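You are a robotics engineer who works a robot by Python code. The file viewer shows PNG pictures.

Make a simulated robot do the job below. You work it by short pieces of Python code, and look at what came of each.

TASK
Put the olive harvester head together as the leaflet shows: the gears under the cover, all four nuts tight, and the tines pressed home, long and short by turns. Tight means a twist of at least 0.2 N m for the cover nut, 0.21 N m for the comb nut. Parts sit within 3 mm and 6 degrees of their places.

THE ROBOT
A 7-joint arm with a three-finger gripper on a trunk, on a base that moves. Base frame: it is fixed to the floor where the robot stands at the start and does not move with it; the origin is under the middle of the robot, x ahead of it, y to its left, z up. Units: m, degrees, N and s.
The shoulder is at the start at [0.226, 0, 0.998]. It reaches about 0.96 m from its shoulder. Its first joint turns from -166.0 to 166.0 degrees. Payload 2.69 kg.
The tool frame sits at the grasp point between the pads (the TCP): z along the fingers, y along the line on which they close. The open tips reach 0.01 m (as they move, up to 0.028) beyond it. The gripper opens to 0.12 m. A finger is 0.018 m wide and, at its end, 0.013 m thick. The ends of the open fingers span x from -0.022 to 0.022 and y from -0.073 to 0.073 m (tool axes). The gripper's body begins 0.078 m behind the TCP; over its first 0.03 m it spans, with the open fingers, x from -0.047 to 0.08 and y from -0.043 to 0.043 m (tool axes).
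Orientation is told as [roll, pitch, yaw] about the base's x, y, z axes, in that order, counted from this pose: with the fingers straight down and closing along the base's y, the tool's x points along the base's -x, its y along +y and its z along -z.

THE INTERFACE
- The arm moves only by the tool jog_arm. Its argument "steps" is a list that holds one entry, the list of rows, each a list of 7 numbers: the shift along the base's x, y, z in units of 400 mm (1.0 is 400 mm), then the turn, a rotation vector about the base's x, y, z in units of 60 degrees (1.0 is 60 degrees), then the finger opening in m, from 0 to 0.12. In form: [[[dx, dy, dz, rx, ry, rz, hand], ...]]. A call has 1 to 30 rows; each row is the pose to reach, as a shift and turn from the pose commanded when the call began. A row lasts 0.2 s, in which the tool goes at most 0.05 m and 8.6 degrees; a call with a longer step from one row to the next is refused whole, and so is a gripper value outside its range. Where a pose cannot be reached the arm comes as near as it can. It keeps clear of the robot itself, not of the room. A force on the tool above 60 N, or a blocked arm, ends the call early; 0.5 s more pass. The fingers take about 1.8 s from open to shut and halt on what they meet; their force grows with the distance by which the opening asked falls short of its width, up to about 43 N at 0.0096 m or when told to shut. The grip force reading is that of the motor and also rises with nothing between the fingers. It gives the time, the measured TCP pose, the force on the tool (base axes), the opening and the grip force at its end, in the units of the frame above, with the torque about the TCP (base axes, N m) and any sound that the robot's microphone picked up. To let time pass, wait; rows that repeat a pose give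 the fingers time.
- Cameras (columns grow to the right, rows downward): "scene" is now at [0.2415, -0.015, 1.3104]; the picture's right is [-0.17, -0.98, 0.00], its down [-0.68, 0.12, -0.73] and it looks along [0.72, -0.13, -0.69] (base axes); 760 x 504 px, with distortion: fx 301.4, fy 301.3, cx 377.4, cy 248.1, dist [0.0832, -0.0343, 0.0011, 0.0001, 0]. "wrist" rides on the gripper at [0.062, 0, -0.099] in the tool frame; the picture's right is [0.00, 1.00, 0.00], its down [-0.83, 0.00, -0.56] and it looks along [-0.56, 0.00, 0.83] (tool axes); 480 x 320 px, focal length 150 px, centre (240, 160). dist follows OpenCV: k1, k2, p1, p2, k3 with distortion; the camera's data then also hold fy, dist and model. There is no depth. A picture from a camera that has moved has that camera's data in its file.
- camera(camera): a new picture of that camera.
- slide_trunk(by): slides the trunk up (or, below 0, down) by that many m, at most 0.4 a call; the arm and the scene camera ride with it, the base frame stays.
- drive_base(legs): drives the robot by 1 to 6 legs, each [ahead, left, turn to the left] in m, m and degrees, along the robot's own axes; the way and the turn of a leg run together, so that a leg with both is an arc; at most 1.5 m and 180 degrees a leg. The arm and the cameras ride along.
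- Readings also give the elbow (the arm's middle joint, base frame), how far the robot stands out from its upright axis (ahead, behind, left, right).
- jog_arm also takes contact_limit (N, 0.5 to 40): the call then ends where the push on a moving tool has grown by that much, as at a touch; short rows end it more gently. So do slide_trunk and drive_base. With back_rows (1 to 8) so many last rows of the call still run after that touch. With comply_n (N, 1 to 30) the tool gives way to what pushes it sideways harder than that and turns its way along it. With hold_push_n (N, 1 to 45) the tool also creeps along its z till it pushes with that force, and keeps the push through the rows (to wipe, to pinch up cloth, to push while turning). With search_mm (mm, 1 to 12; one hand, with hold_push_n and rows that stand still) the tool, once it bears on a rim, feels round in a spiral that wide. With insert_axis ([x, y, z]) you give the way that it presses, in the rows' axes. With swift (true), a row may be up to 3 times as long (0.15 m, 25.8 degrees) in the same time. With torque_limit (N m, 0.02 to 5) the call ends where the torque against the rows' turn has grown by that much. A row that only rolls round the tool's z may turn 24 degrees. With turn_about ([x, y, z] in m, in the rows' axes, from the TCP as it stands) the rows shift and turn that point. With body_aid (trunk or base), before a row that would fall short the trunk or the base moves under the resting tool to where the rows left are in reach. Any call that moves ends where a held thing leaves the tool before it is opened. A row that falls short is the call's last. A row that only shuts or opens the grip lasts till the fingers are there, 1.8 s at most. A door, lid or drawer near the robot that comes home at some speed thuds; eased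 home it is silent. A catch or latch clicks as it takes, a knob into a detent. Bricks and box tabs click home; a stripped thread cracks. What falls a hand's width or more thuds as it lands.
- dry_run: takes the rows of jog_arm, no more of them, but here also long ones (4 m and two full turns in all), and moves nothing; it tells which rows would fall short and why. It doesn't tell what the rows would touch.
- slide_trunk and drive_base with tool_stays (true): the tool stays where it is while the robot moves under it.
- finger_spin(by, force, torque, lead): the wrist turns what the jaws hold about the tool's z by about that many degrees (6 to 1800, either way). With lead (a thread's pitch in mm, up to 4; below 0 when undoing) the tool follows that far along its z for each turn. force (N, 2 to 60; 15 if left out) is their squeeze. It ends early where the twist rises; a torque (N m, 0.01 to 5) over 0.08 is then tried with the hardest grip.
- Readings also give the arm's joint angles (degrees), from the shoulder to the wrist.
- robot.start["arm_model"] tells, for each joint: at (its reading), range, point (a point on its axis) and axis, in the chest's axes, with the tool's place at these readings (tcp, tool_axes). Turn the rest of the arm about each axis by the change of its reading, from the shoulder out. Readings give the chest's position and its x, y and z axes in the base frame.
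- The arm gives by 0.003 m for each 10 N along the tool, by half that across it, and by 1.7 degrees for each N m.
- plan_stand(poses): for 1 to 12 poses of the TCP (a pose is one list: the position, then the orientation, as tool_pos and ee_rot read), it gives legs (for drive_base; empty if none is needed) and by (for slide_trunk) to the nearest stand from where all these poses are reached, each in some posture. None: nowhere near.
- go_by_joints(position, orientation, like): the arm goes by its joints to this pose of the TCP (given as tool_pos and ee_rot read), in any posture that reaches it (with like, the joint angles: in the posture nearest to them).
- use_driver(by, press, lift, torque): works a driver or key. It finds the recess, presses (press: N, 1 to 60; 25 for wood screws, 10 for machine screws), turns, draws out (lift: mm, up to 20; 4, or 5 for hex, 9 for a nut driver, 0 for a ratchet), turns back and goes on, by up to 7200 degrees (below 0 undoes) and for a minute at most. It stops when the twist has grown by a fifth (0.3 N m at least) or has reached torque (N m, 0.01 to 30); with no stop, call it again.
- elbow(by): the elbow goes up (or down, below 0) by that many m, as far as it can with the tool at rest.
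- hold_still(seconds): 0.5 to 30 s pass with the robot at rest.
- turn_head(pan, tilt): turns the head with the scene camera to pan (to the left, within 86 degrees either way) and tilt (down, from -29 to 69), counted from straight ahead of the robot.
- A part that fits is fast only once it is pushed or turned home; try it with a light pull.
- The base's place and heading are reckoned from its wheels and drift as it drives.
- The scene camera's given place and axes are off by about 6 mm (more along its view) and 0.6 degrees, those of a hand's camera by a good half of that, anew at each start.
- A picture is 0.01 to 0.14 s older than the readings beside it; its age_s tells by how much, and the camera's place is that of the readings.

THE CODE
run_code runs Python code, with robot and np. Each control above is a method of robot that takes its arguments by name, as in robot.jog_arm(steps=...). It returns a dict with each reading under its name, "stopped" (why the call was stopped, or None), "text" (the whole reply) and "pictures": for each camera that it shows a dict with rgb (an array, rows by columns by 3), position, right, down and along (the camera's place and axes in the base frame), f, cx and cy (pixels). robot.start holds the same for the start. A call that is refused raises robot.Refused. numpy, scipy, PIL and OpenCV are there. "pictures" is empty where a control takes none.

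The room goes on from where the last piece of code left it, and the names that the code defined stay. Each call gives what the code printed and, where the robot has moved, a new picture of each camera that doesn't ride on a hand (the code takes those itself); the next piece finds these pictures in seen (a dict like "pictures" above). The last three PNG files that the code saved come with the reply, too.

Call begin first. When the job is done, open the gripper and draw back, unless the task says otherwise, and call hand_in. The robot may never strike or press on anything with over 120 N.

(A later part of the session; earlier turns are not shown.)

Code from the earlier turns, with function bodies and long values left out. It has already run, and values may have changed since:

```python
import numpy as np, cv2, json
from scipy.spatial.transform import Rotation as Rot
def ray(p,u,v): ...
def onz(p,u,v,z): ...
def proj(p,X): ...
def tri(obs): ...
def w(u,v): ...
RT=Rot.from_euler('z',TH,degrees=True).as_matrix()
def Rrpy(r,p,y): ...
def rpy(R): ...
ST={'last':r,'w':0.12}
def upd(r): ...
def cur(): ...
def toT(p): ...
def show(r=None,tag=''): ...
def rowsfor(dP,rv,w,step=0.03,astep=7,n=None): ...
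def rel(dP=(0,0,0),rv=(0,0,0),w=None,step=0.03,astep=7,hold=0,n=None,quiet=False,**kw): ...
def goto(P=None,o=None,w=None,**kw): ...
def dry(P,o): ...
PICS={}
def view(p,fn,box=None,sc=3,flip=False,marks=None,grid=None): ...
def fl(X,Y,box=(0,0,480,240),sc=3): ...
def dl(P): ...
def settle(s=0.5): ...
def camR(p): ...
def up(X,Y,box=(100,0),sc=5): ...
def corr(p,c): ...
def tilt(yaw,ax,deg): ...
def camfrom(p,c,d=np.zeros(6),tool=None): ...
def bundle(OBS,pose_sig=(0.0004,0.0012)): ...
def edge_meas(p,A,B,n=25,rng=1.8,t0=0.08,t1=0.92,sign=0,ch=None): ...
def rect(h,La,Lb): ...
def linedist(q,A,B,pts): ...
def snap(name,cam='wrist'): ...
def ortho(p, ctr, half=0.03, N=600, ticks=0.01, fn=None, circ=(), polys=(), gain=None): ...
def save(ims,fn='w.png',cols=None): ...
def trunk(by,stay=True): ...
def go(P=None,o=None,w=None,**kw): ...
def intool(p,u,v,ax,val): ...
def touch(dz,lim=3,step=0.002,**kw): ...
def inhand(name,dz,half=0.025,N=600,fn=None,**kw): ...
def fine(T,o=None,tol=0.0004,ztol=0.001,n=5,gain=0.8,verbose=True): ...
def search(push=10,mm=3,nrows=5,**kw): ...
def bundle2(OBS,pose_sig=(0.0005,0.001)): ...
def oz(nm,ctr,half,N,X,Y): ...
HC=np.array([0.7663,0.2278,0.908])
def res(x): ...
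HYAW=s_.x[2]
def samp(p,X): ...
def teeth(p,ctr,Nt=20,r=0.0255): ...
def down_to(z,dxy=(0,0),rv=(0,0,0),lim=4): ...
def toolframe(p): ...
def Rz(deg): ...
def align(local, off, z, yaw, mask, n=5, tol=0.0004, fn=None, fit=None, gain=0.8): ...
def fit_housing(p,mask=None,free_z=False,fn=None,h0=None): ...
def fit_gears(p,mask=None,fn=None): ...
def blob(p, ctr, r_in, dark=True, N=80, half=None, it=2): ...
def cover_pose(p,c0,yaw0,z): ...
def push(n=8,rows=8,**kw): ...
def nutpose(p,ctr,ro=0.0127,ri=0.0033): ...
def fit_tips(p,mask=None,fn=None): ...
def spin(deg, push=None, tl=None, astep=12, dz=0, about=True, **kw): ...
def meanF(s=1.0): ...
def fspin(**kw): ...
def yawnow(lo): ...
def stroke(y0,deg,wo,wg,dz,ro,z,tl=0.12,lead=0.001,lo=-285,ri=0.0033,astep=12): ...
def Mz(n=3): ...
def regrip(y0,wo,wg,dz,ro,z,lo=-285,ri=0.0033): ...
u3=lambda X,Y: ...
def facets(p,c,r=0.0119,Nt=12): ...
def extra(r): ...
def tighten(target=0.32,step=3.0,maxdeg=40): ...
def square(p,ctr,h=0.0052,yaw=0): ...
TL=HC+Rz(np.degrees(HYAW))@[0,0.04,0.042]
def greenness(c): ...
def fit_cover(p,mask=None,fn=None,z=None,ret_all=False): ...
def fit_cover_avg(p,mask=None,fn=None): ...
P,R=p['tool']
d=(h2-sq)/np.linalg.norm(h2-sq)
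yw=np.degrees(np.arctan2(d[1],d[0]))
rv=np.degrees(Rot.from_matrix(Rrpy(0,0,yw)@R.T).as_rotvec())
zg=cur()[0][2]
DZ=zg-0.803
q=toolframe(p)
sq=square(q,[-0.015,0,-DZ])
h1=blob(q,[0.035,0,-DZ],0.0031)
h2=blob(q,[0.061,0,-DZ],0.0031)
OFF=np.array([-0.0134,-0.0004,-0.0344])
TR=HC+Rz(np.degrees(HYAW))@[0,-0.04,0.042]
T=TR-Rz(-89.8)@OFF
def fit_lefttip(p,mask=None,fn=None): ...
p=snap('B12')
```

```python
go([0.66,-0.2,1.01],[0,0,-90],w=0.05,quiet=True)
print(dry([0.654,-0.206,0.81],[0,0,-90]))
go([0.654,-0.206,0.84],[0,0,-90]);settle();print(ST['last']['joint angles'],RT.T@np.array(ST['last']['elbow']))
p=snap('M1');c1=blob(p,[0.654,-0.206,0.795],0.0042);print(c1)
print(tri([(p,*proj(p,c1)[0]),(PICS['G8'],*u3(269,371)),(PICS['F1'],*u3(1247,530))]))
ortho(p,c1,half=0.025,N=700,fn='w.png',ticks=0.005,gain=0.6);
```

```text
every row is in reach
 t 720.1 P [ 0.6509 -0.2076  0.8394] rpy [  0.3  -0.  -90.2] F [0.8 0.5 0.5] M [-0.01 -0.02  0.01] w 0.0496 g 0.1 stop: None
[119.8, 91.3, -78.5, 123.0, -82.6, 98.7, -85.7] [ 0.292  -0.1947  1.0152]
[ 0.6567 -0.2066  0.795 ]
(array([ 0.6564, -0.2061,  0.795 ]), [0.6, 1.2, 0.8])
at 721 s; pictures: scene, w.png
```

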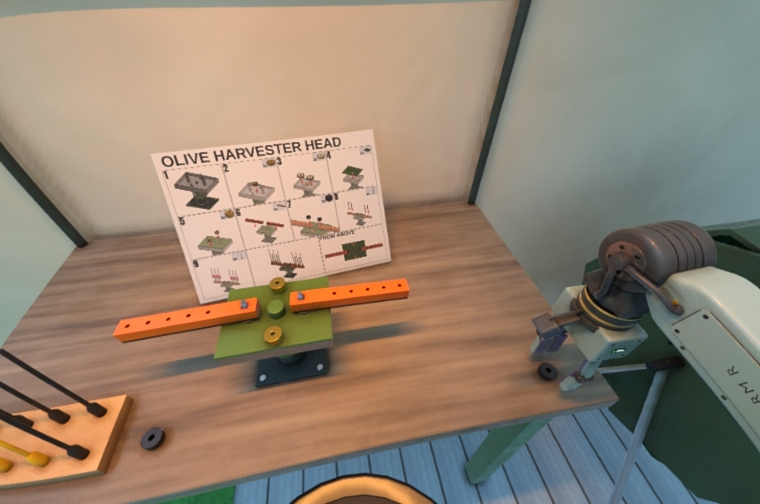

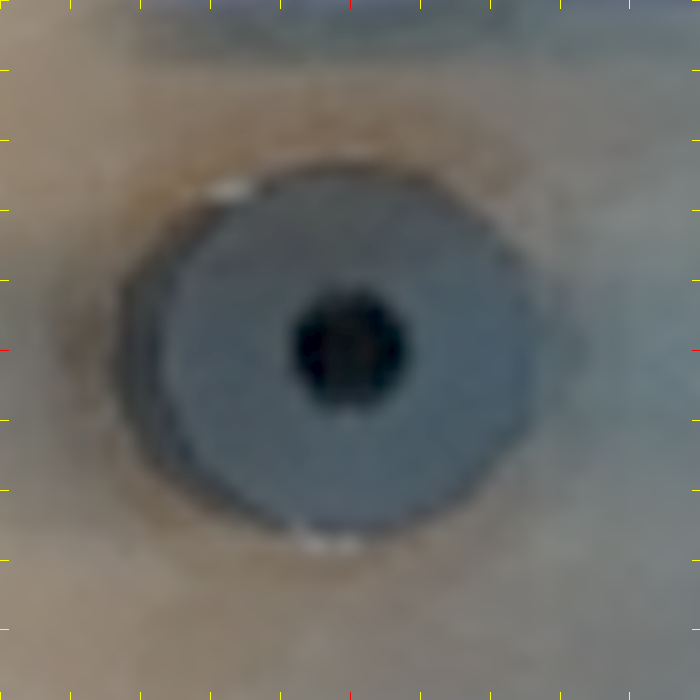

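```python
def pick_nut(c,yaw,ri=0.0042,ro=0.0136,wg=0.020,ztop=0.795):
    P,R=cur();rv=np.degrees(Rot.from_matrix(Rrpy(0,0,yaw)@R.T).as_rotvec())
    rel([c[0]-P[0],c[1]-P[1],-0.01],rv,quiet=True)
    down_to(0.8108)
    p=snap('N2');c1=blob(toolframe(p),[0,0,ztop-cur()[0][2]],ri);print(c1)
    if np.abs(c1[:2]).max()>0.001:rel(Rz(yaw)@[c1[0],c1[1],0]*0.8,hold=1)
    rel(w=wg,hold=3);zg=cur()[0][2]
    rel([0,0,0.012],step=0.004)
    DZ=zg-ztop;p=snap('N3');q=toolframe(p);c1=blob(q,[0,0,-DZ],ri);print(DZ,c1)
    ortho(q,[0,0,-DZ],half=0.025,N=500,fn='w1.png',ticks=0.005,circ=[(c1,ri),(c1,ro)],gain=0.6)
    return np.array([c1[0],c1[1],-DZ-0.015]),DZ
print(facets(PICS['M1'],c1,r=0.0135))
OFF,DZ=pick_nut(c1,-90)
assert 0.024<ST['last']['width']<0.03
go([0.66,-0.2,1.02],quiet=True)
go([TR[0],TR[1],1.02],[0,0,-90],quiet=True)
go([TR[0],TR[1],0.987],[0,0,-90])
ZN=0.9285
def fit_brass(p,mask=None,fn=None):
    d=Rz(np.degrees(HYAW))@[0.047,0,0];c0=np.array([HC[0],HC[1],ZN])
    ts=[blob(p,c0+s*d,0.0119,dark=None) for s in (1,-1)];v=ts[0]-ts[1];c=(ts[0]+ts[1])/2
    print('brass d',np.round((c-c0)*1000,2),'L',round(np.linalg.norm(v)*1000,2),'yaw',round(np.degrees(np.arctan2(v[1],v[0])),2))
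    if fn:save([ortho(p,c0+s*d,half=0.018,N=400,ticks=0.005,circ=[(t,0.0119)]) for s,t in zip((1,-1),ts)],fn)
    return np.r_[c[:2],0.908,HYAW]
p=snap('M2');fit_brass(p,fn='w0.png');print((blob(p,TL,0.0036,dark=False)-TL)*1000)
p=PICS['B11'];fit_brass(p);print((blob(p,TL,0.0036,dark=False)-TL)*1000)
p=PICS['B12'];fit_brass(p);print((blob(p,TL,0.0036,dark=False)-TL)*1000, (blob(p,TR,0.0036,dark=None)-TR)*1000)
```

```text
(np.float64(11.285124298278049), np.float64(0.0707818714311632))
 t 722.5 P [ 0.6571 -0.207   0.8091] rpy [ -0.4   0.1 -89.8] F [-0.4  0.2 -0.6] M [-0.   -0.02  0.02] w 0.0496 g 0.0 stop: None
[-0.0006 -0.0017 -0.0141]
 t 723.2 P [ 0.6567 -0.2078  0.8097] rpy [ -0.4   0.  -89.8] F [ 0.  -0.5 -0.3] M [-0.02  0.   -0.01] w 0.0496 g 0.0 stop: None
 t 724.8 P [ 0.6567 -0.2078  0.8096] rpy [ -0.4   0.1 -89.8] F [-0.1  1.2  0.2] M [0.04 0.01 0.01] w 0.0252 g 19.7 stop: None
 t 725.7 P [ 0.6567 -0.2076  0.8217] rpy [ -0.4   0.  -89.8] F [ 0.5 -0.3 -0.6] M [-0.    0.01 -0.01] w 0.0252 g 19.6 stop: None
0.014599999999999946 [ 0.0006  0.0005 -0.0146]
 t 731.7 P [0.7645 0.1876 0.9871] rpy [  0.3   0.3 -89.8] F [ 1.  -0.4  0.4] M [-0.    0.01  0.01] w 0.0252 g 19.0 stop: None
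brass d [ 0.12 -0.1   0.  ] L 93.6 yaw 0.21
[0.7546 0.2898 0.    ]
brass d [0.23 0.12 0.  ] L 93.21 yaw 0.31
[0.2943 0.3928 0.    ]
brass d [-1.07 -0.21  0.  ] L 93.54 yaw 0.18
[-0.8496  0.2451  0.    ] [-0.9247  3.4633  0.    ]
at 732 s; pictures: scene, w1.png, w0.png
```

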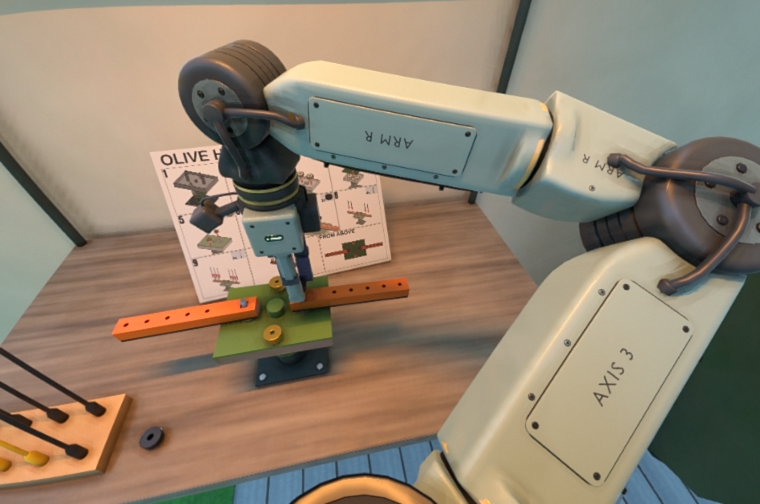

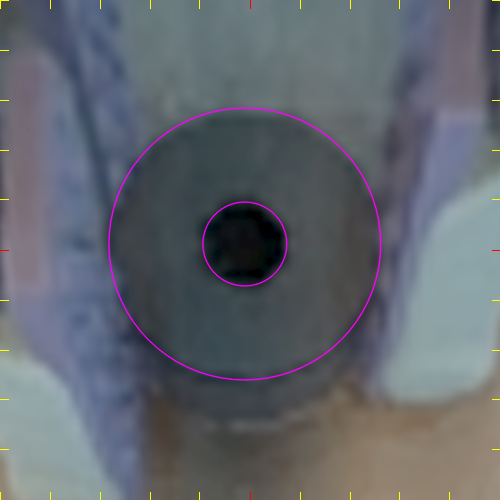

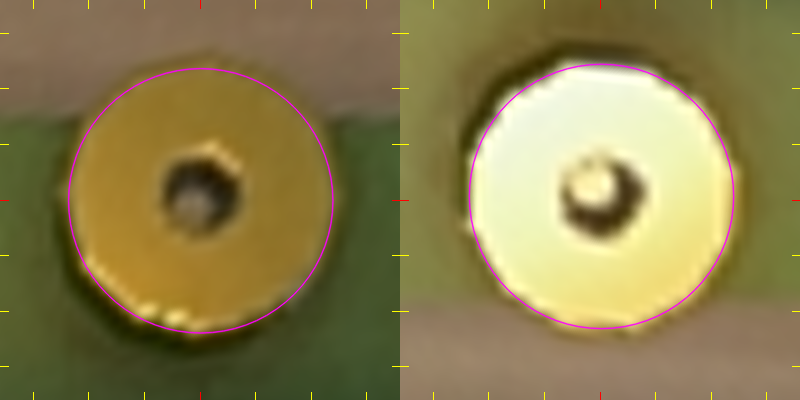

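```python
OFF=np.array([0.0001,0.0005,-0.0296])
def fit_b2(p,mask=None,fn=None):
    hh=fit_brass(p);hh[:2]+=[0.0001,0.0002];return hh
align((0,-0.04),OFF,0.985,-90,None,fit=fit_b2)
r=rel([0,0,-0.016],step=0.0007,contact_limit=2.5)
p=snap('M3');fit_brass(p);view(p,'w1.png',(160,20,320,180),6,grid=10)
if cur()[0][2]<0.9785:
    r=spin(150,push=4,tl=0.15);print(r['joint angles'])
```

```text
brass d [ 0.13 -0.1   0.  ] L 93.61 yaw 0.21
  err [ 1.5  0.3 -2.1] [-0.3  0.3 -0.2]
brass d [-0.65  0.13  0.  ] L 93.33 yaw 0.33
  err [-0.6  1.3  0.5] [-0.2 -0.3 -0.2]
brass d [-0.3   0.37  0.  ] L 93.17 yaw 0.16
  err [0.1 0.3 1. ] [-0.1  0.1  0.3]
 t 732.7 P [0.7656 0.1881 0.984 ] rpy [  0.1   0.1 -90.3] F [ 0.1 -0.9  0.4] M [-0.02 -0.01  0.  ] w 0.0252 g 19.4 stop: None
 t 736.9 P [0.7657 0.1882 0.9738] rpy [  0.1   0.  -90.4] F [ 0.4 -0.8  0.3] M [-0.03  0.01 -0.02] w 0.0252 g 19.1 stop: stopped in row 18: the force on the tool changed by as much as was asked; the commanded pose now lies on the row's line, as far along as the tool got
brass d [-0.13  0.4   0.  ] L 93.59 yaw 0.2
 t 739.9 P [0.7683 0.1869 0.9749] rpy [  0.2   0.1 119.7] F [ 3.3 -4.9  3.4] M [-0.04  0.    0.02] w 0.0252 g 19.8 stop: None
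[67.9, 125.0, -67.8, 125.7, -49.6, 85.6, 123.5]
at 740 s; pictures: scene, w1.png
```

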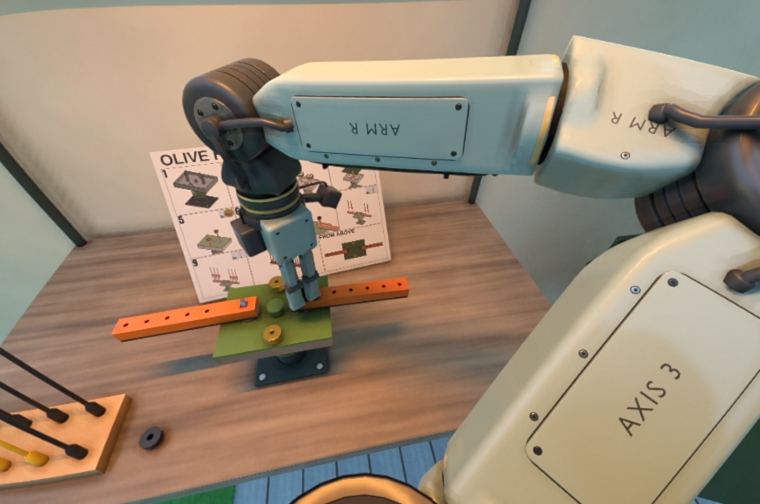

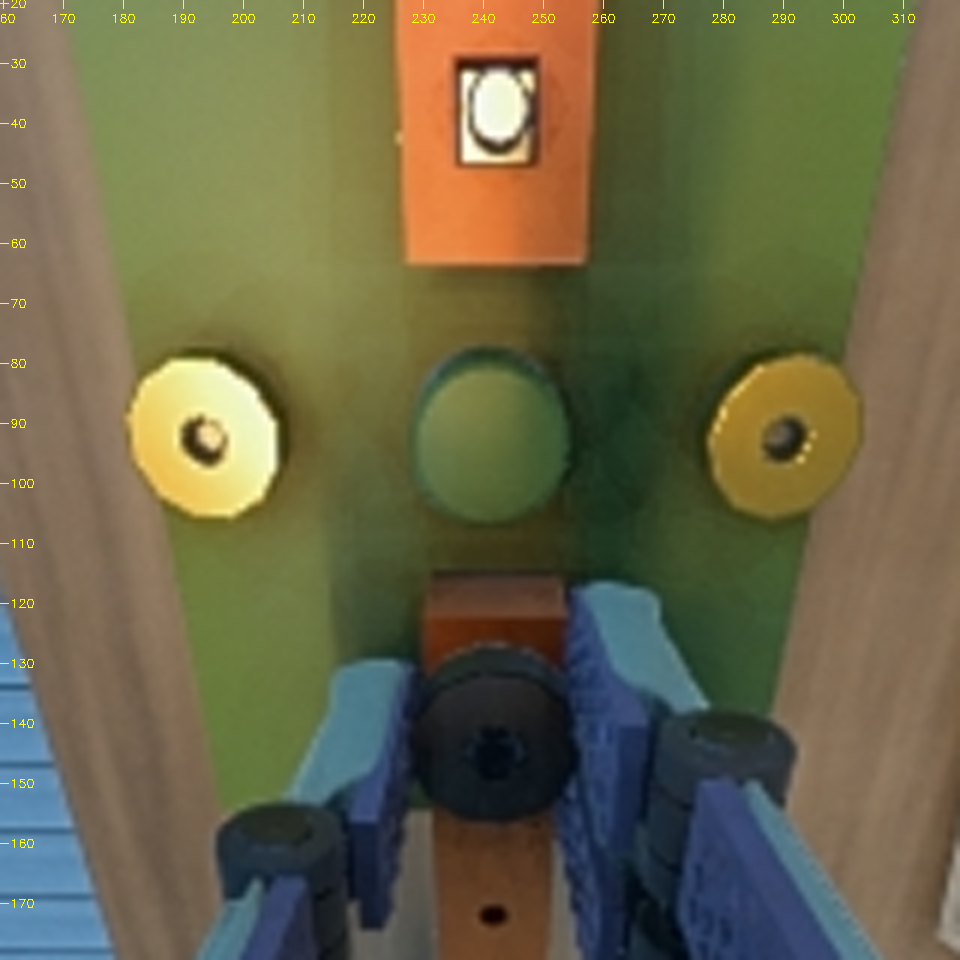

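```python
regrip(-30,0.035,0.035,0.0140,0.0136,0.9745,ri=0.0042)
r=fspin(by=1260,force=15,torque=0.3,lead=1.0)
p=snap('M4');view(p,'w1.png',(200,100,290,180),8,grid=10);
```

```text
e [ 0.2 -1.5  0. ] gripped x 0.86 z 0.9714 w 0.0351 F [0.0, 0.0, -0.1] M [0.0, -0.01, 0.01]
 t 806.0 P [0.7671 0.188  0.9701] rpy [  0.1  -0.4 -80.1] F [-0.1 -0.2  0. ] M [-0.02  0.01  0.01] w 0.0376 g 0.0 stop: None
{'mean force': [-0.02, 0.17, -0.25], 'joint angles': [61.9, 112.5, -63.8, 126.3, -56.6, 96.1, -28.3], 'fingers rolled': 710.0, 'strokes': 8}
at 806 s; pictures: scene, w1.png
```

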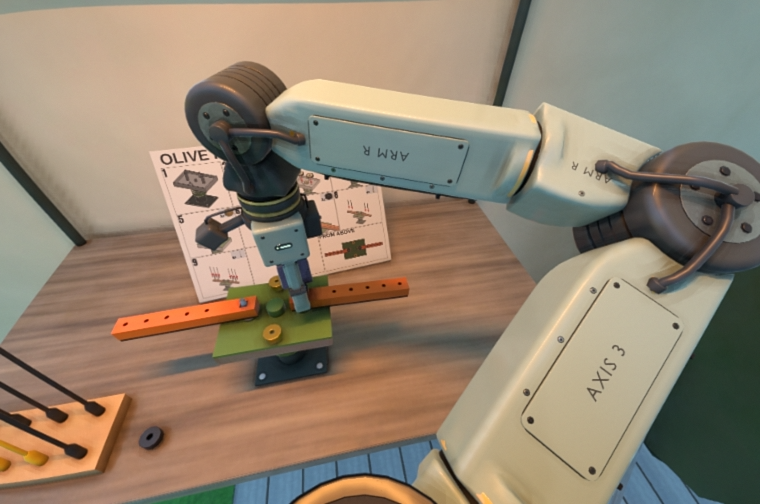

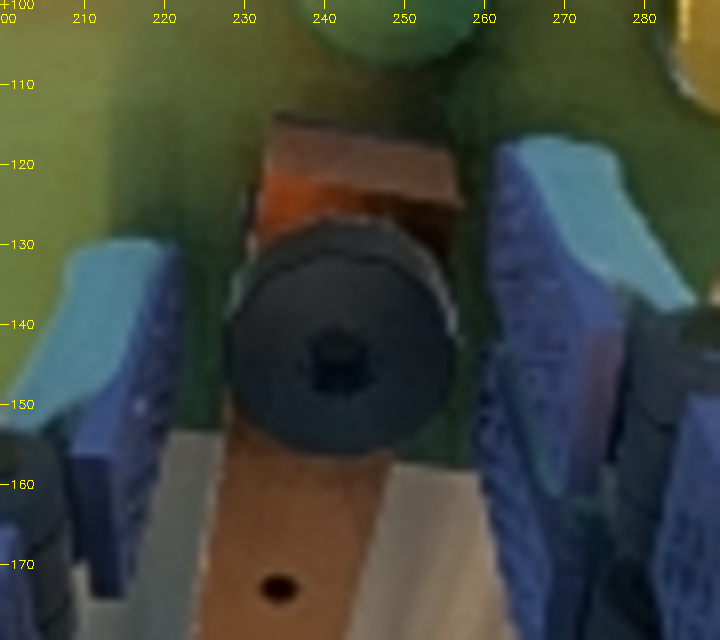

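```python
print(r['text'][-400:])
regrip(-20,0.0376,0.0376,0.0140,0.0136,0.9728,ri=0.0042)
r=fspin(by=720,force=15,torque=0.3,lead=1.0);print(r['text'][-300:])
p=snap('M4');view(p,'w1.png',(200,100,290,180),8,grid=10);
```

```text
ngles: [61.9, 112.5, -63.8, 126.3, -56.6, 96.1, -28.3]
elbow: [0.5241, -0.3716, 1.1499]
trunk travel left (down, up): [-0.573, 0.04]
robot x, y, heading: [0.2545, 0.0397, -22.8]
stands out: [0.595, 0.306, 0.306, 0.339]
chest position: [0.3679, -0.0105, 0.9961]
chest axes: [[0.9231, -0.3847, 0.0], [0.3847, 0.9231, 0.0], [0.0, 0.0, 1.0]]
head pan, tilt: [-10.0, 43.4]
fingers rolled: 710.0
strokes: 8
  e [0.7 0.6 0. ] gripped x 0.37 z 0.9715 w 0.0376 F [-0.2, -0.3, -0.9] M [0.0, -0.01, -0.04]
 t 876.3 P [0.7671 0.1863 0.9684] rpy [-0.2  1.  43.7] F [-0.5 -0.4  0.3] M [-0.02 -0.02 -0.02] w 0.038 g 0.1 stop: the twist at the wrist rose to the torque asked for
{'mean force': [-0.09, 0.2, -0.45], 'joint angles': [50.4, 93.9, -55.9, 125.8, -64.7, 115.4, -141.3], 'fingers rolled': 590.0, 'strokes': 9}
5, 0.0397, -22.8]
stands out: [0.599, 0.306, 0.306, 0.33]
chest position: [0.3679, -0.0105, 0.9965]
chest axes: [[0.9231, -0.3847, 0.0], [0.3847, 0.9231, 0.0], [0.0, 0.0, 1.0]]
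head pan, tilt: [-10.0, 43.4]
fingers rolled: 590.0
strokes: 9
stopped: the twist at the wrist rose to the torque asked for
at 876 s; pictures: scene, w1.png
```

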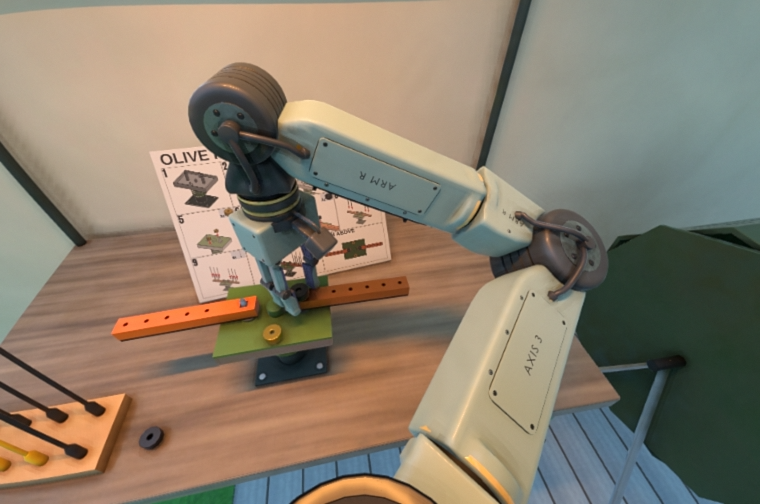

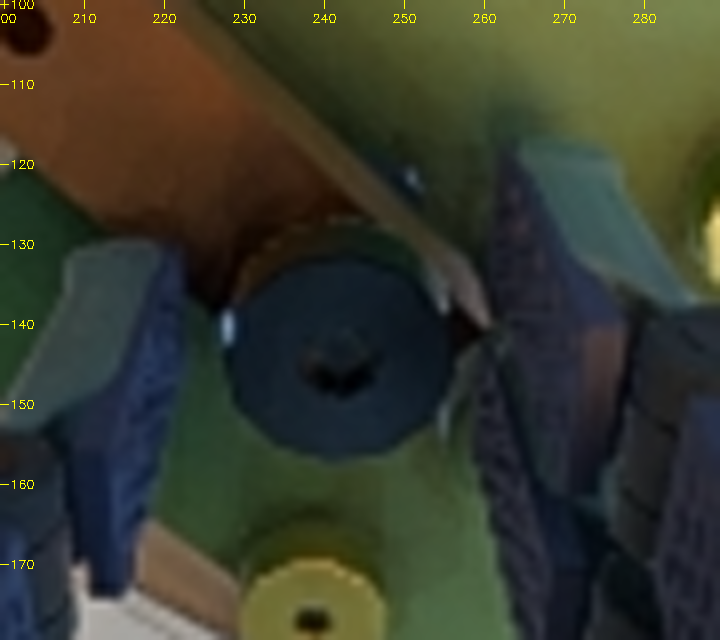

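```python
rel([0,0,0.004],quiet=True)
goto(None,[0,0,43.7],quiet=True)
regrip(-46.3,0.038,0.013,0.0150,0.0136,0.9725,ri=0.0042)
m=tighten(0.33,3,120)
```

```text
e [-1.  0.  0.] gripped x -0.28 z 0.9734 w 0.0258 F [-1.5, 0.1, 1.4] M [-0.04, 0.04, 0.05]
15 [0.24, 0.32, 0.32, 0.31, 0.38]
 t 883.8 P [0.7662 0.187  0.9734] rpy [ -0.3   0.1 -60.8] F [-4.1 -3.   0.7] M [ 0.   -0.01  0.38] w 0.025 g 42.7 stop: None
at 884 s; pictures: scene
```

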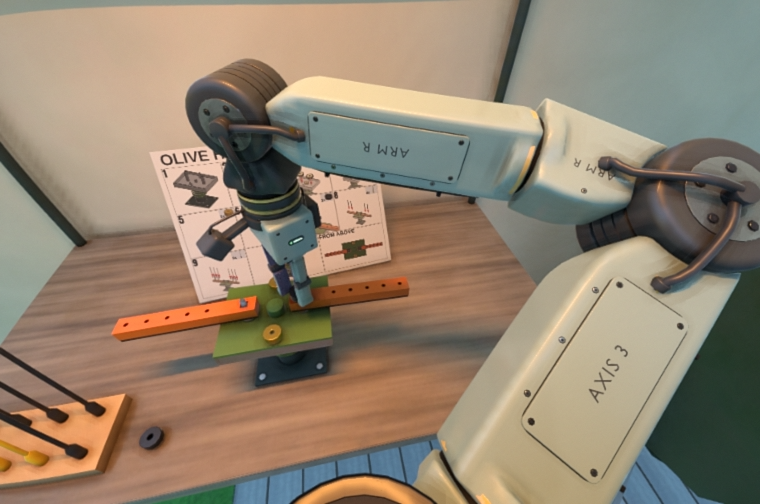

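```python
rel(w=0.037,hold=1,quiet=True)
rel([0,0,0.06],step=0.015,quiet=True)
go([0.72,0.36,1.08],[0,0,-90],w=0.06,quiet=True);settle()
r=upd(robot.turn_head(pan=35,tilt=45))
s=snap('S3','scene');view(s,'w0.png',(130,0,630,450),2.5)
go([0.70,0.52,1.09],[0,0,-90],quiet=True);settle();print(ST['last']['joint angles'],RT.T@np.array(ST['last']['elbow']))
p=snap('R1');view(p,'w1.png',(100,0,380,220),5,grid=20)
go([0.66,0.58,1.09],[0,0,0],quiet=True);settle()
p=snap('R2');view(p,'w2.png',(100,0,380,220),5,grid=20);
```

```text
[-4.4, 120.4, -69.3, 87.3, -58.7, 109.2, 13.1] [0.7437 0.1892 1.1896]
at 896 s; pictures: scene, w0.png, w1.png, w2.png
```

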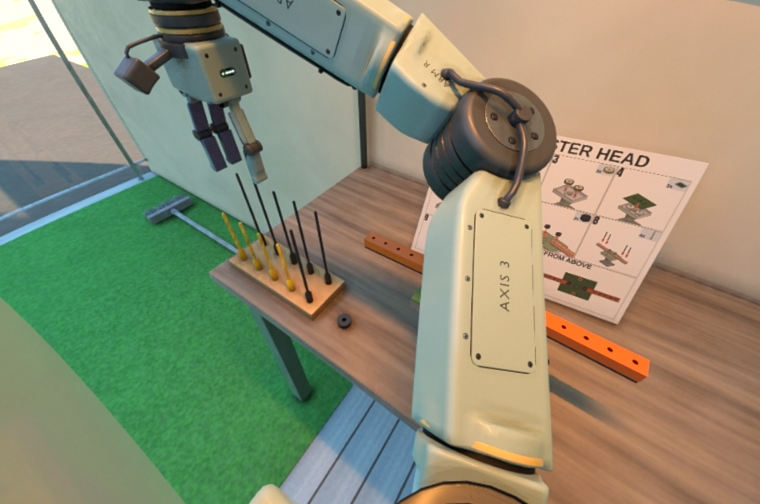

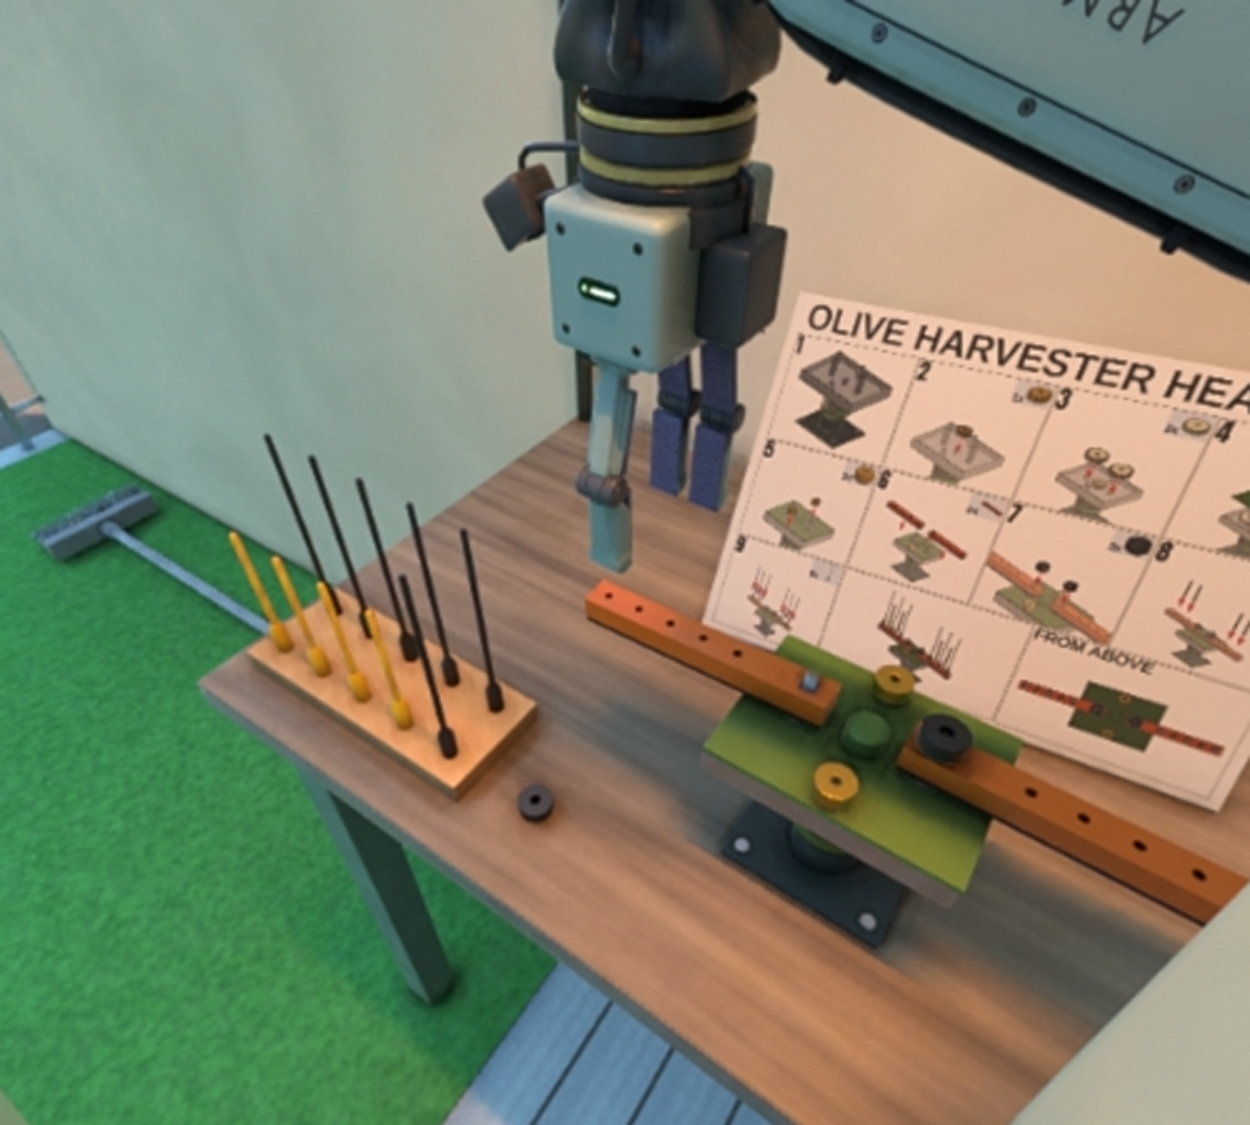

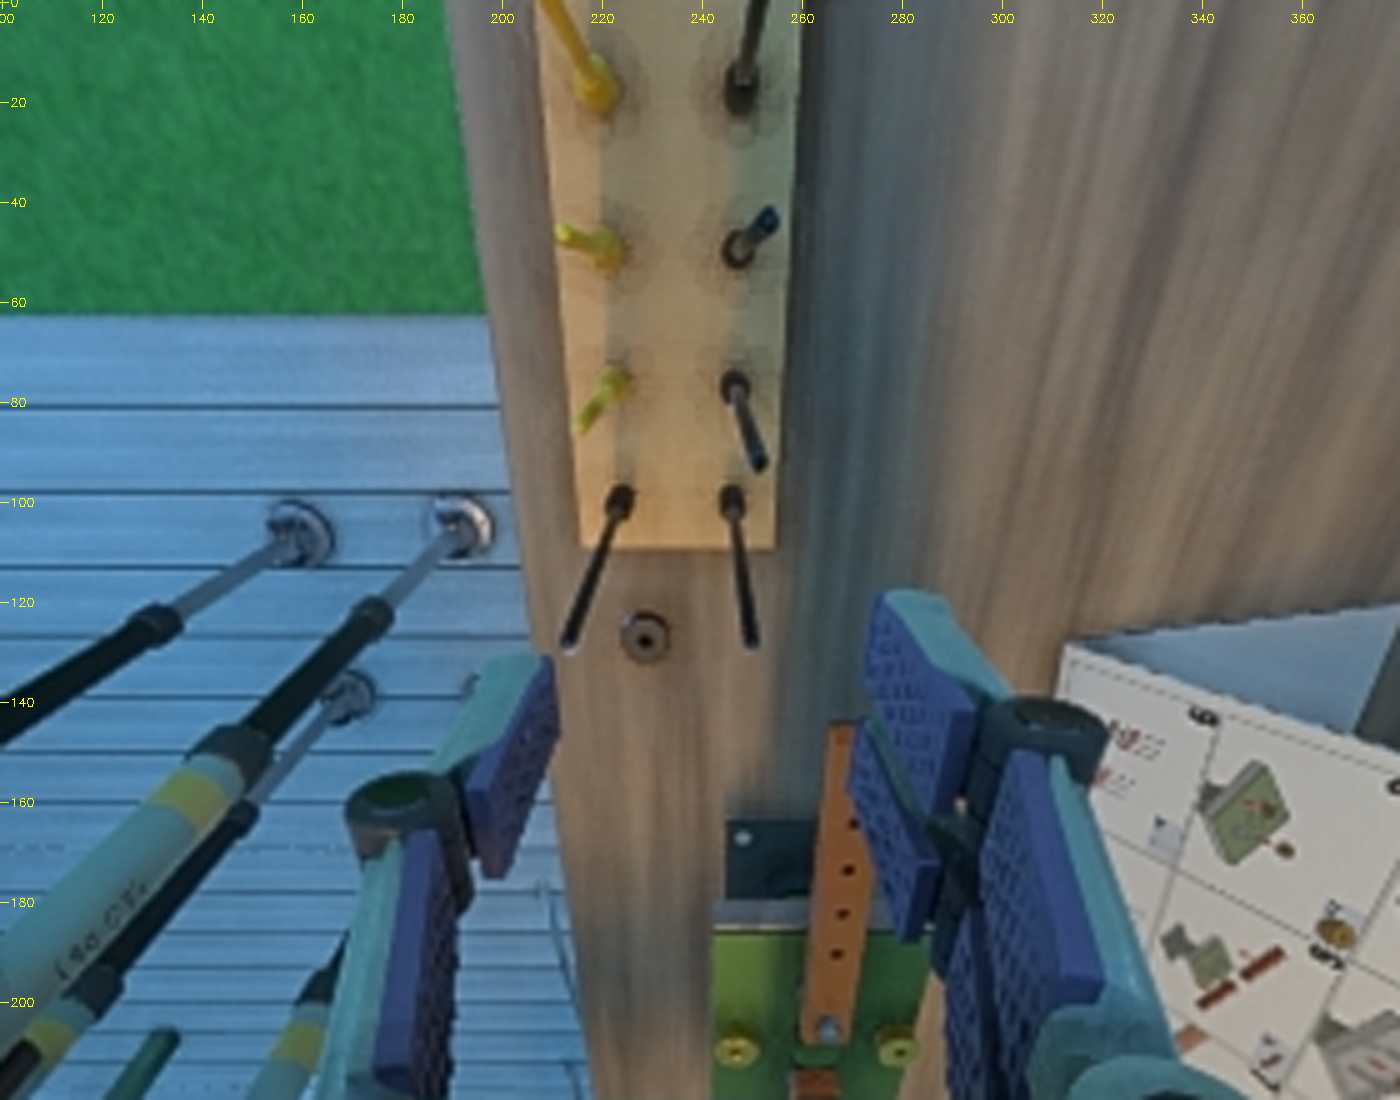

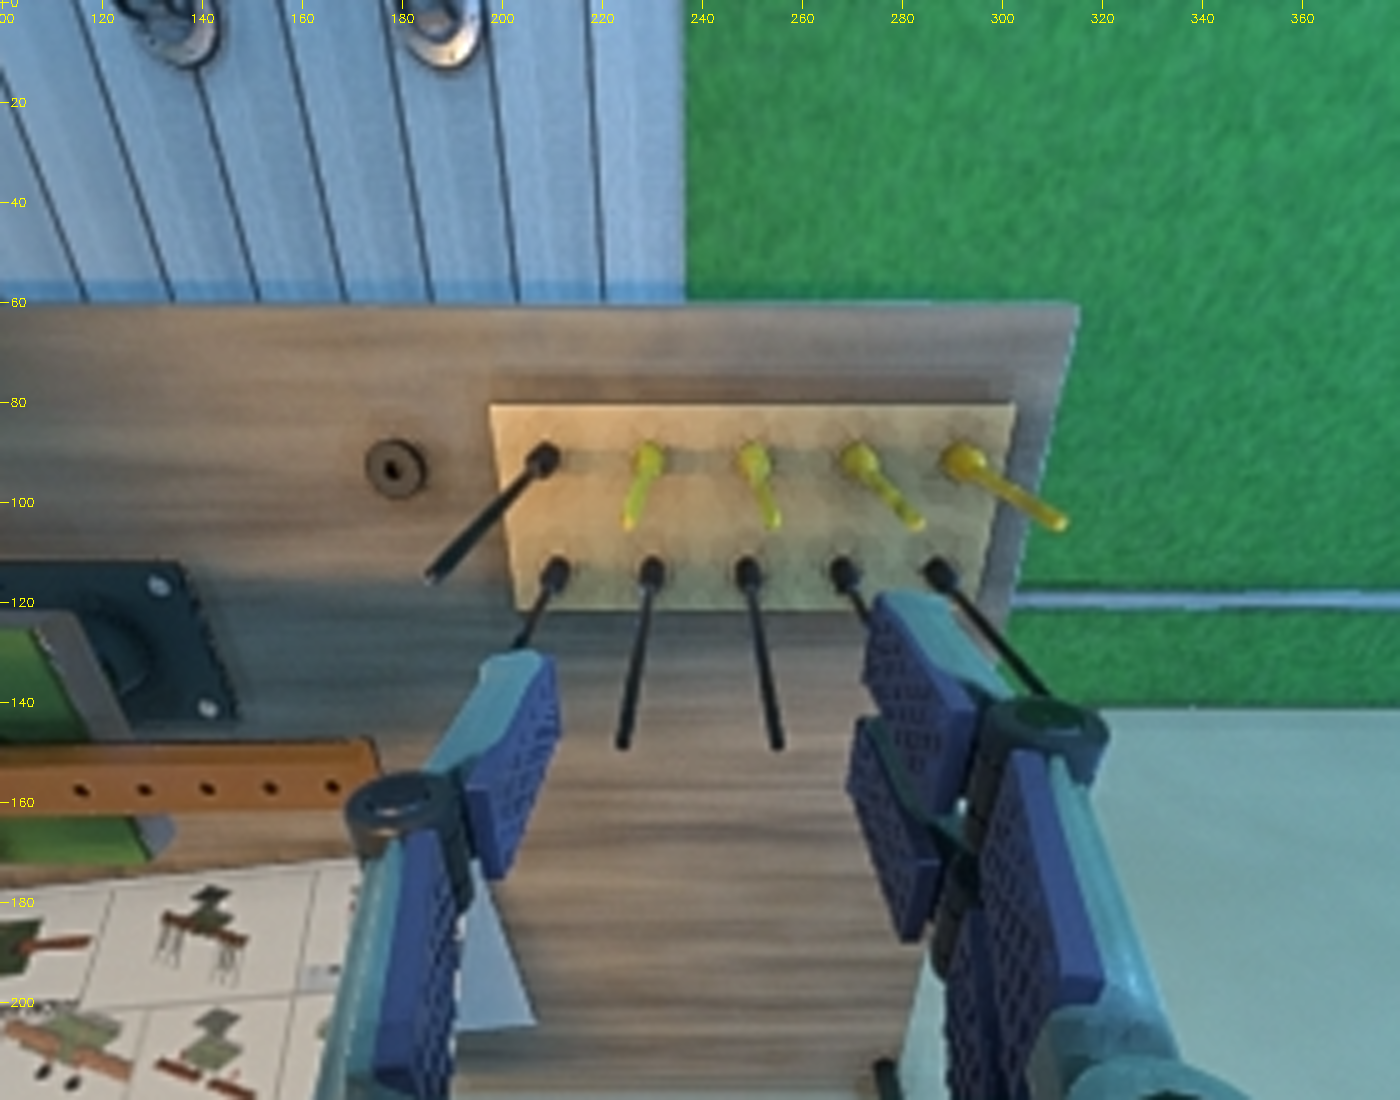

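```python
R1,R2,S3=PICS['R1'],PICS['R2'],PICS['S3'];s3=lambda X,Y:(130+X/2.5-.5,Y/2.5-.5)
for n,o in dict(
 tipF0=[(R1,*up(568,645)),(R2,*up(431,579))],tipB1=[(R1,*up(760,466)),(R2,*up(623,745))],tipB2=[(R1,*up(770,214)),(R2,*up(778,745))],
 tipF1=[(R1,*up(581,429)),(R2,*up(628,524))],tipF2=[(R1,*up(563,235)),(R2,*up(775,524))],
 corner1=[(R1,*up(582,547)),(R2,*up(490,405))],corner2=[(R1,*up(775,548)),(R2,*up(515,609))],nut=[(R1,*up(645,640)),(R2,*up(392,470))],
 colF0=[(R1,*up(620,500)),(R2,*up(542,461))],colB0=[(R1,*up(732,501)),(R2,*up(555,575))]).items():print(n,*tri(o))
for n,q in dict(F3=(917,523),F4=(1062,523)).items():print(n,onz(R2,*up(*q),0.905))
print(onz(R1,*up(752,645),0.955),onz(R2,*up(1014,403),0.8))
print(onz(R2,*up(333,787),0.939),onz(R2,*up(82,791),0.939))
view(S3,'w.png',(215,160,365,340),7,grid=10);
```

```text
tipF0 [0.6578 0.5006 0.9888] [0.3, 0.3]
tipB1 [0.7132 0.5516 0.9871] [0.5, 0.5]
tipB2 [0.7129 0.6035 0.9867] [0.4, 0.4]
tipF1 [0.6578 0.5512 0.9267] [0.4, 0.4]
tipF2 [0.6571 0.6029 0.9284] [0.6, 0.6]
corner1 [0.6348 0.4755 0.7967] [0.5, 0.5]
corner2 [0.7382 0.4729 0.7895] [0.1, 0.1]
nut [0.6658 0.419  0.7875] [0.1, 0.1]
colF0 [0.6575 0.5009 0.8077] [0.5, 0.5]
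colB0 [0.7135 0.5008 0.8063] [0.1, 0.1]
F3 [0.6621 0.6599 0.905 ]
F4 [0.6618 0.7152 0.905 ]
[0.7158 0.4869 0.955 ] [0.6322 0.7262 0.8   ]
[0.7614 0.4245 0.939 ] [0.764  0.3188 0.939 ]
at 896 s; pictures: w.png
```

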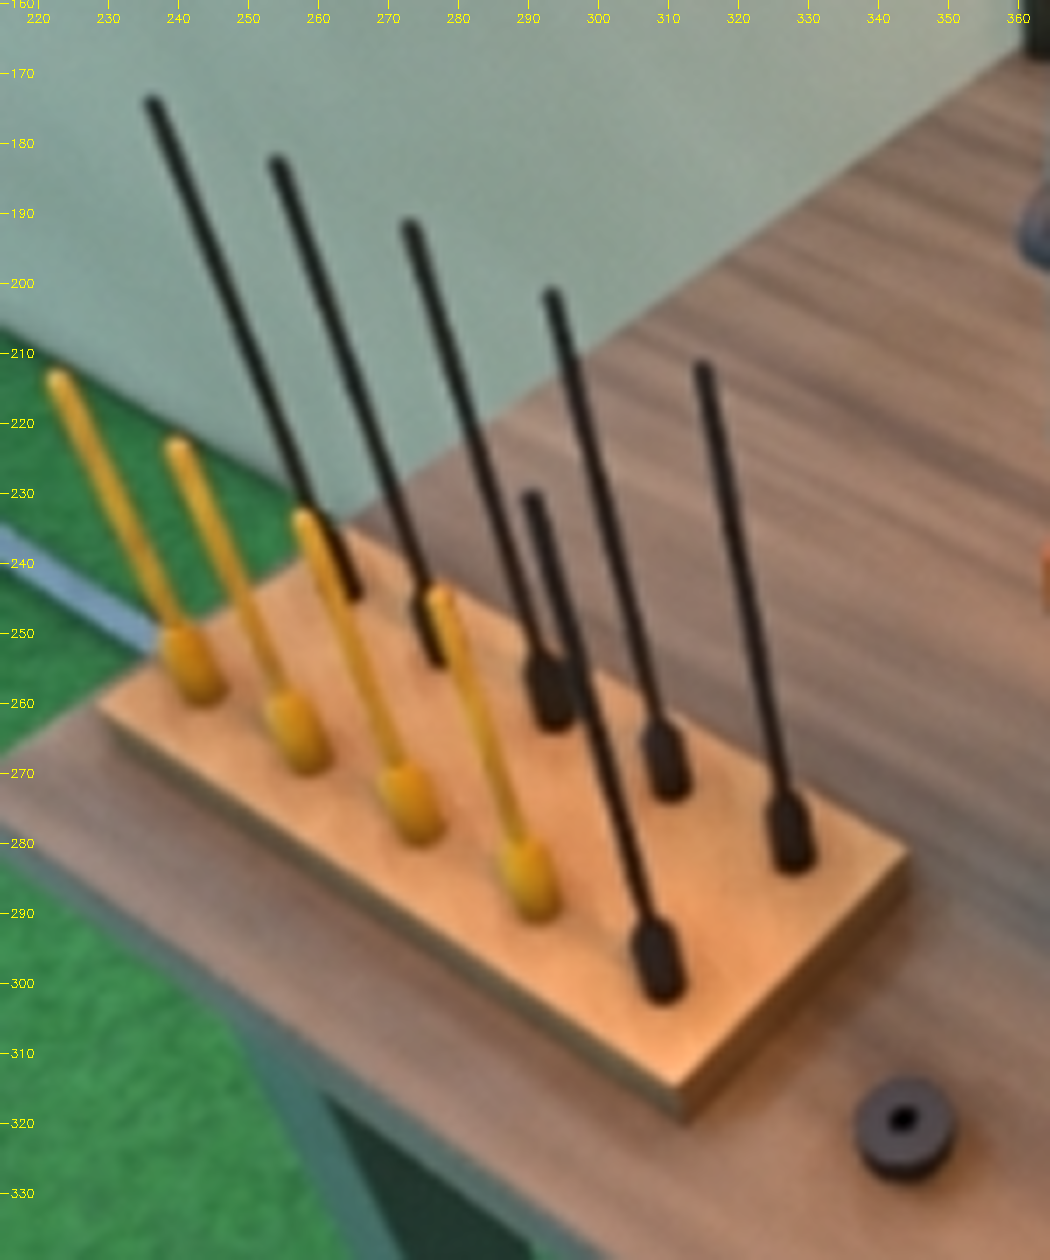

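```python
go([0.662,0.41,1.09],[0,0,0],w=0.045,quiet=True)
go([0.662,0.41,0.87],[0,0,0],quiet=True)
go([0.666,0.421,0.84],[0,0,0],contact_limit=3,step=0.005);settle();print(ST['last']['joint angles'],RT.T@np.array(ST['last']['elbow']))
p=snap('M5');c1=blob(p,[0.666,0.423,0.7955],0.0042);print(c1,facets(p,c1,r=0.0135))
ortho(p,c1,half=0.025,N=500,fn='w.png',ticks=0.005,gain=0.6);
```

```text
t 901.2 P [0.6673 0.4202 0.8409] rpy [-0.3 -0.1  0.2] F [-1.  -0.6  0.4] M [ 0.   -0.01  0.  ] w 0.0455 g 0.1 stop: None
[13.4, 97.5, -80.4, 129.1, -78.2, 92.9, -63.5] [0.7959 0.0886 1.054 ]
[0.6655 0.422  0.7955] (np.float64(-13.494780744898812), np.float64(0.08587834523955755))
at 902 s; pictures: scene, w.png
```

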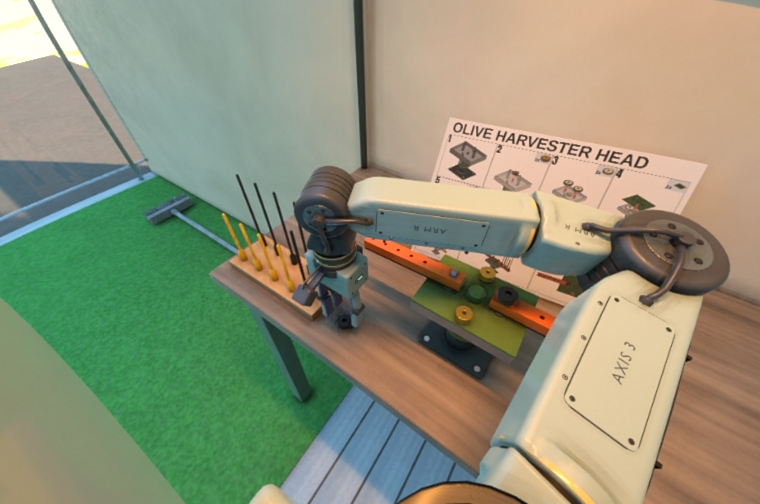

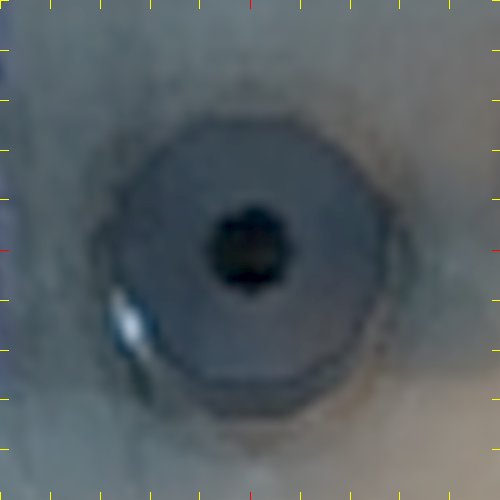

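```python
def elb():
    r=ST['last'];e=RT.T@np.array(r['elbow']);print('  elbow',e,r['joint angles'],'chest z',r['chest position'][2]);return e
r=upd(robot.elbow(by=0.08));show();elb()
p=snap('M5');c1=blob(p,[0.666,0.423,0.7955],0.0042)
OFF,DZ=pick_nut(c1,0,ztop=0.7958);elb()
```

```text
t 902.7 P [0.6685 0.4195 0.8401] rpy [-0.   0.1  0.1] F [-0.8 -0.6 -0.4] M [-0.01 -0.   -0.02] w 0.0455 g 0.1 stop: None
  elbow [0.7765 0.0796 1.1231] [15.2, 110.8, -86.1, 129.1, -71.3, 79.9, -67.1] chest z 0.9974
 t 904.7 P [0.664  0.4225 0.811 ] rpy [0.1 0.1 0.1] F [-0.2  0.7 -0.4] M [ 0.02 -0.02 -0.01] w 0.0455 g 0.0 stop: None
[ 0.0014  0.0001 -0.0152]
 t 905.3 P [0.6666 0.4219 0.8098] rpy [0.1 0.1 0.1] F [ 0.3  0.4 -0.3] M [ 0.04 -0.01 -0.02] w 0.0455 g 0.1 stop: None
 t 906.8 P [0.6666 0.4219 0.8098] rpy [0.1 0.1 0.1] F [0.1 0.  0.2] M [-0.05 -0.01  0.  ] w 0.0256 g 19.5 stop: None
 t 907.8 P [0.666  0.4226 0.8222] rpy [0.1 0.1 0.1] F [0.3 0.  0.5] M [ 0.05  0.01 -0.02] w 0.0256 g 19.9 stop: None
0.014000000000000012 [-0.0003  0.0001 -0.014 ]
  elbow [0.7814 0.0833 1.1125] [14.3, 108.3, -88.0, 129.7, -74.5, 79.8, -65.7] chest z 0.9969
at 908 s; pictures: scene, w1.png
```

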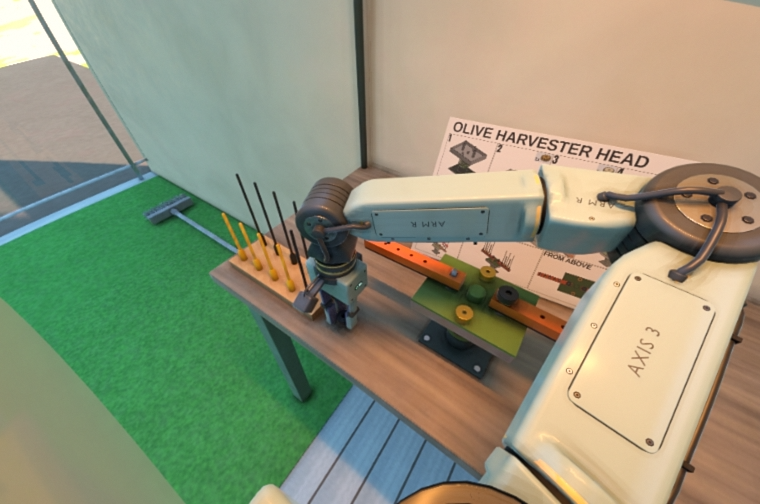

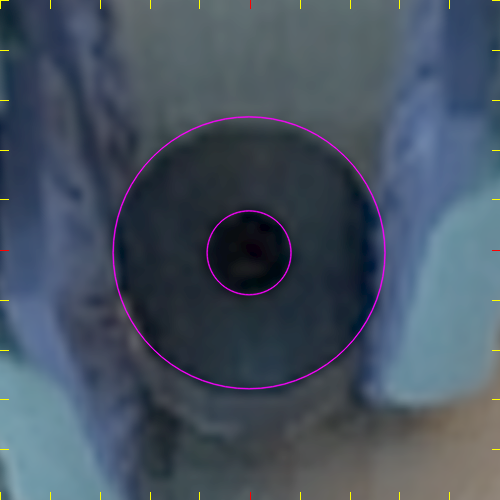

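```python
OFF=np.array([-0.0002,0.0002,-0.0298])
go([0.662,0.41,0.87],quiet=True);go([0.662,0.40,1.02],quiet=True);elb()
go([TL[0],TL[1],1.02],[0,0,-90],quiet=True);elb()
go([TL[0],TL[1],0.987],[0,0,-90])
ZK=0.9395
def fit_holesL(p,mask=None,fn=None):
    ds=np.array([0.05,0.076,0.102]);H=np.array([blob(p,[TL[0],TL[1]+d,ZK],0.0031) for d in ds])
    A=np.polyfit(ds,H[:,0],1);b0=np.mean(H[:,1]-ds)
    print('holes',np.round((H[:,:2]-TL[:2]-np.c_[0*ds,ds])*1000,2).tolist(),'->',round((A[1]-TL[0])*1000,2),round((b0-TL[1])*1000,2))
    if fn:ortho(p,[TL[0],TL[1]+0.06,ZK],half=0.06,N=800,circ=[(h,.0031) for h in H],fn=fn)
    return np.r_[HC[0]+(A[1]-TL[0]),HC[1]+b0-TL[1],0.908,HYAW]
align((0,0.04),OFF,0.985,-90,None,fit=fit_holesL,fn='w0.png')
```

```text
elbow [0.7518 0.0623 1.1672] [18.8, 115.6, -60.9, 118.2, -53.3, 100.4, -70.5] chest z 0.997
  elbow [ 0.6924 -0.0734  1.1612] [45.2, 114.4, -61.2, 117.4, -54.5, 101.6, -7.4] chest z 1.0002
 t 913.8 P [0.767  0.269  0.9855] rpy [  0.   -0.1 -90.2] F [ 0.  -0.3  0.5] M [-0.02 -0.01  0.01] w 0.0256 g 19.6 stop: None
holes [[0.26, 1.12], [0.16, 1.14], [0.12, 1.05]] -> 0.39 1.1
  err [-0.6 -0.3 -0.5] [ 0.1 -0.   0.2]
holes [[0.35, 1.04], [0.24, 1.12], [0.23, 0.74]] -> 0.44 0.97
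  err [-0.4 -0.3 -1. ] [ 0.1 -0.   0.2]
 t 914.3 P [0.7668 0.2689 0.986 ] rpy [  0.   -0.1 -90.2] F [-0.3 -0.   0.7] M [ 0.02 -0.    0.04] w 0.0256 g 19.6 stop: None
at 914 s; pictures: scene, w0.png
```

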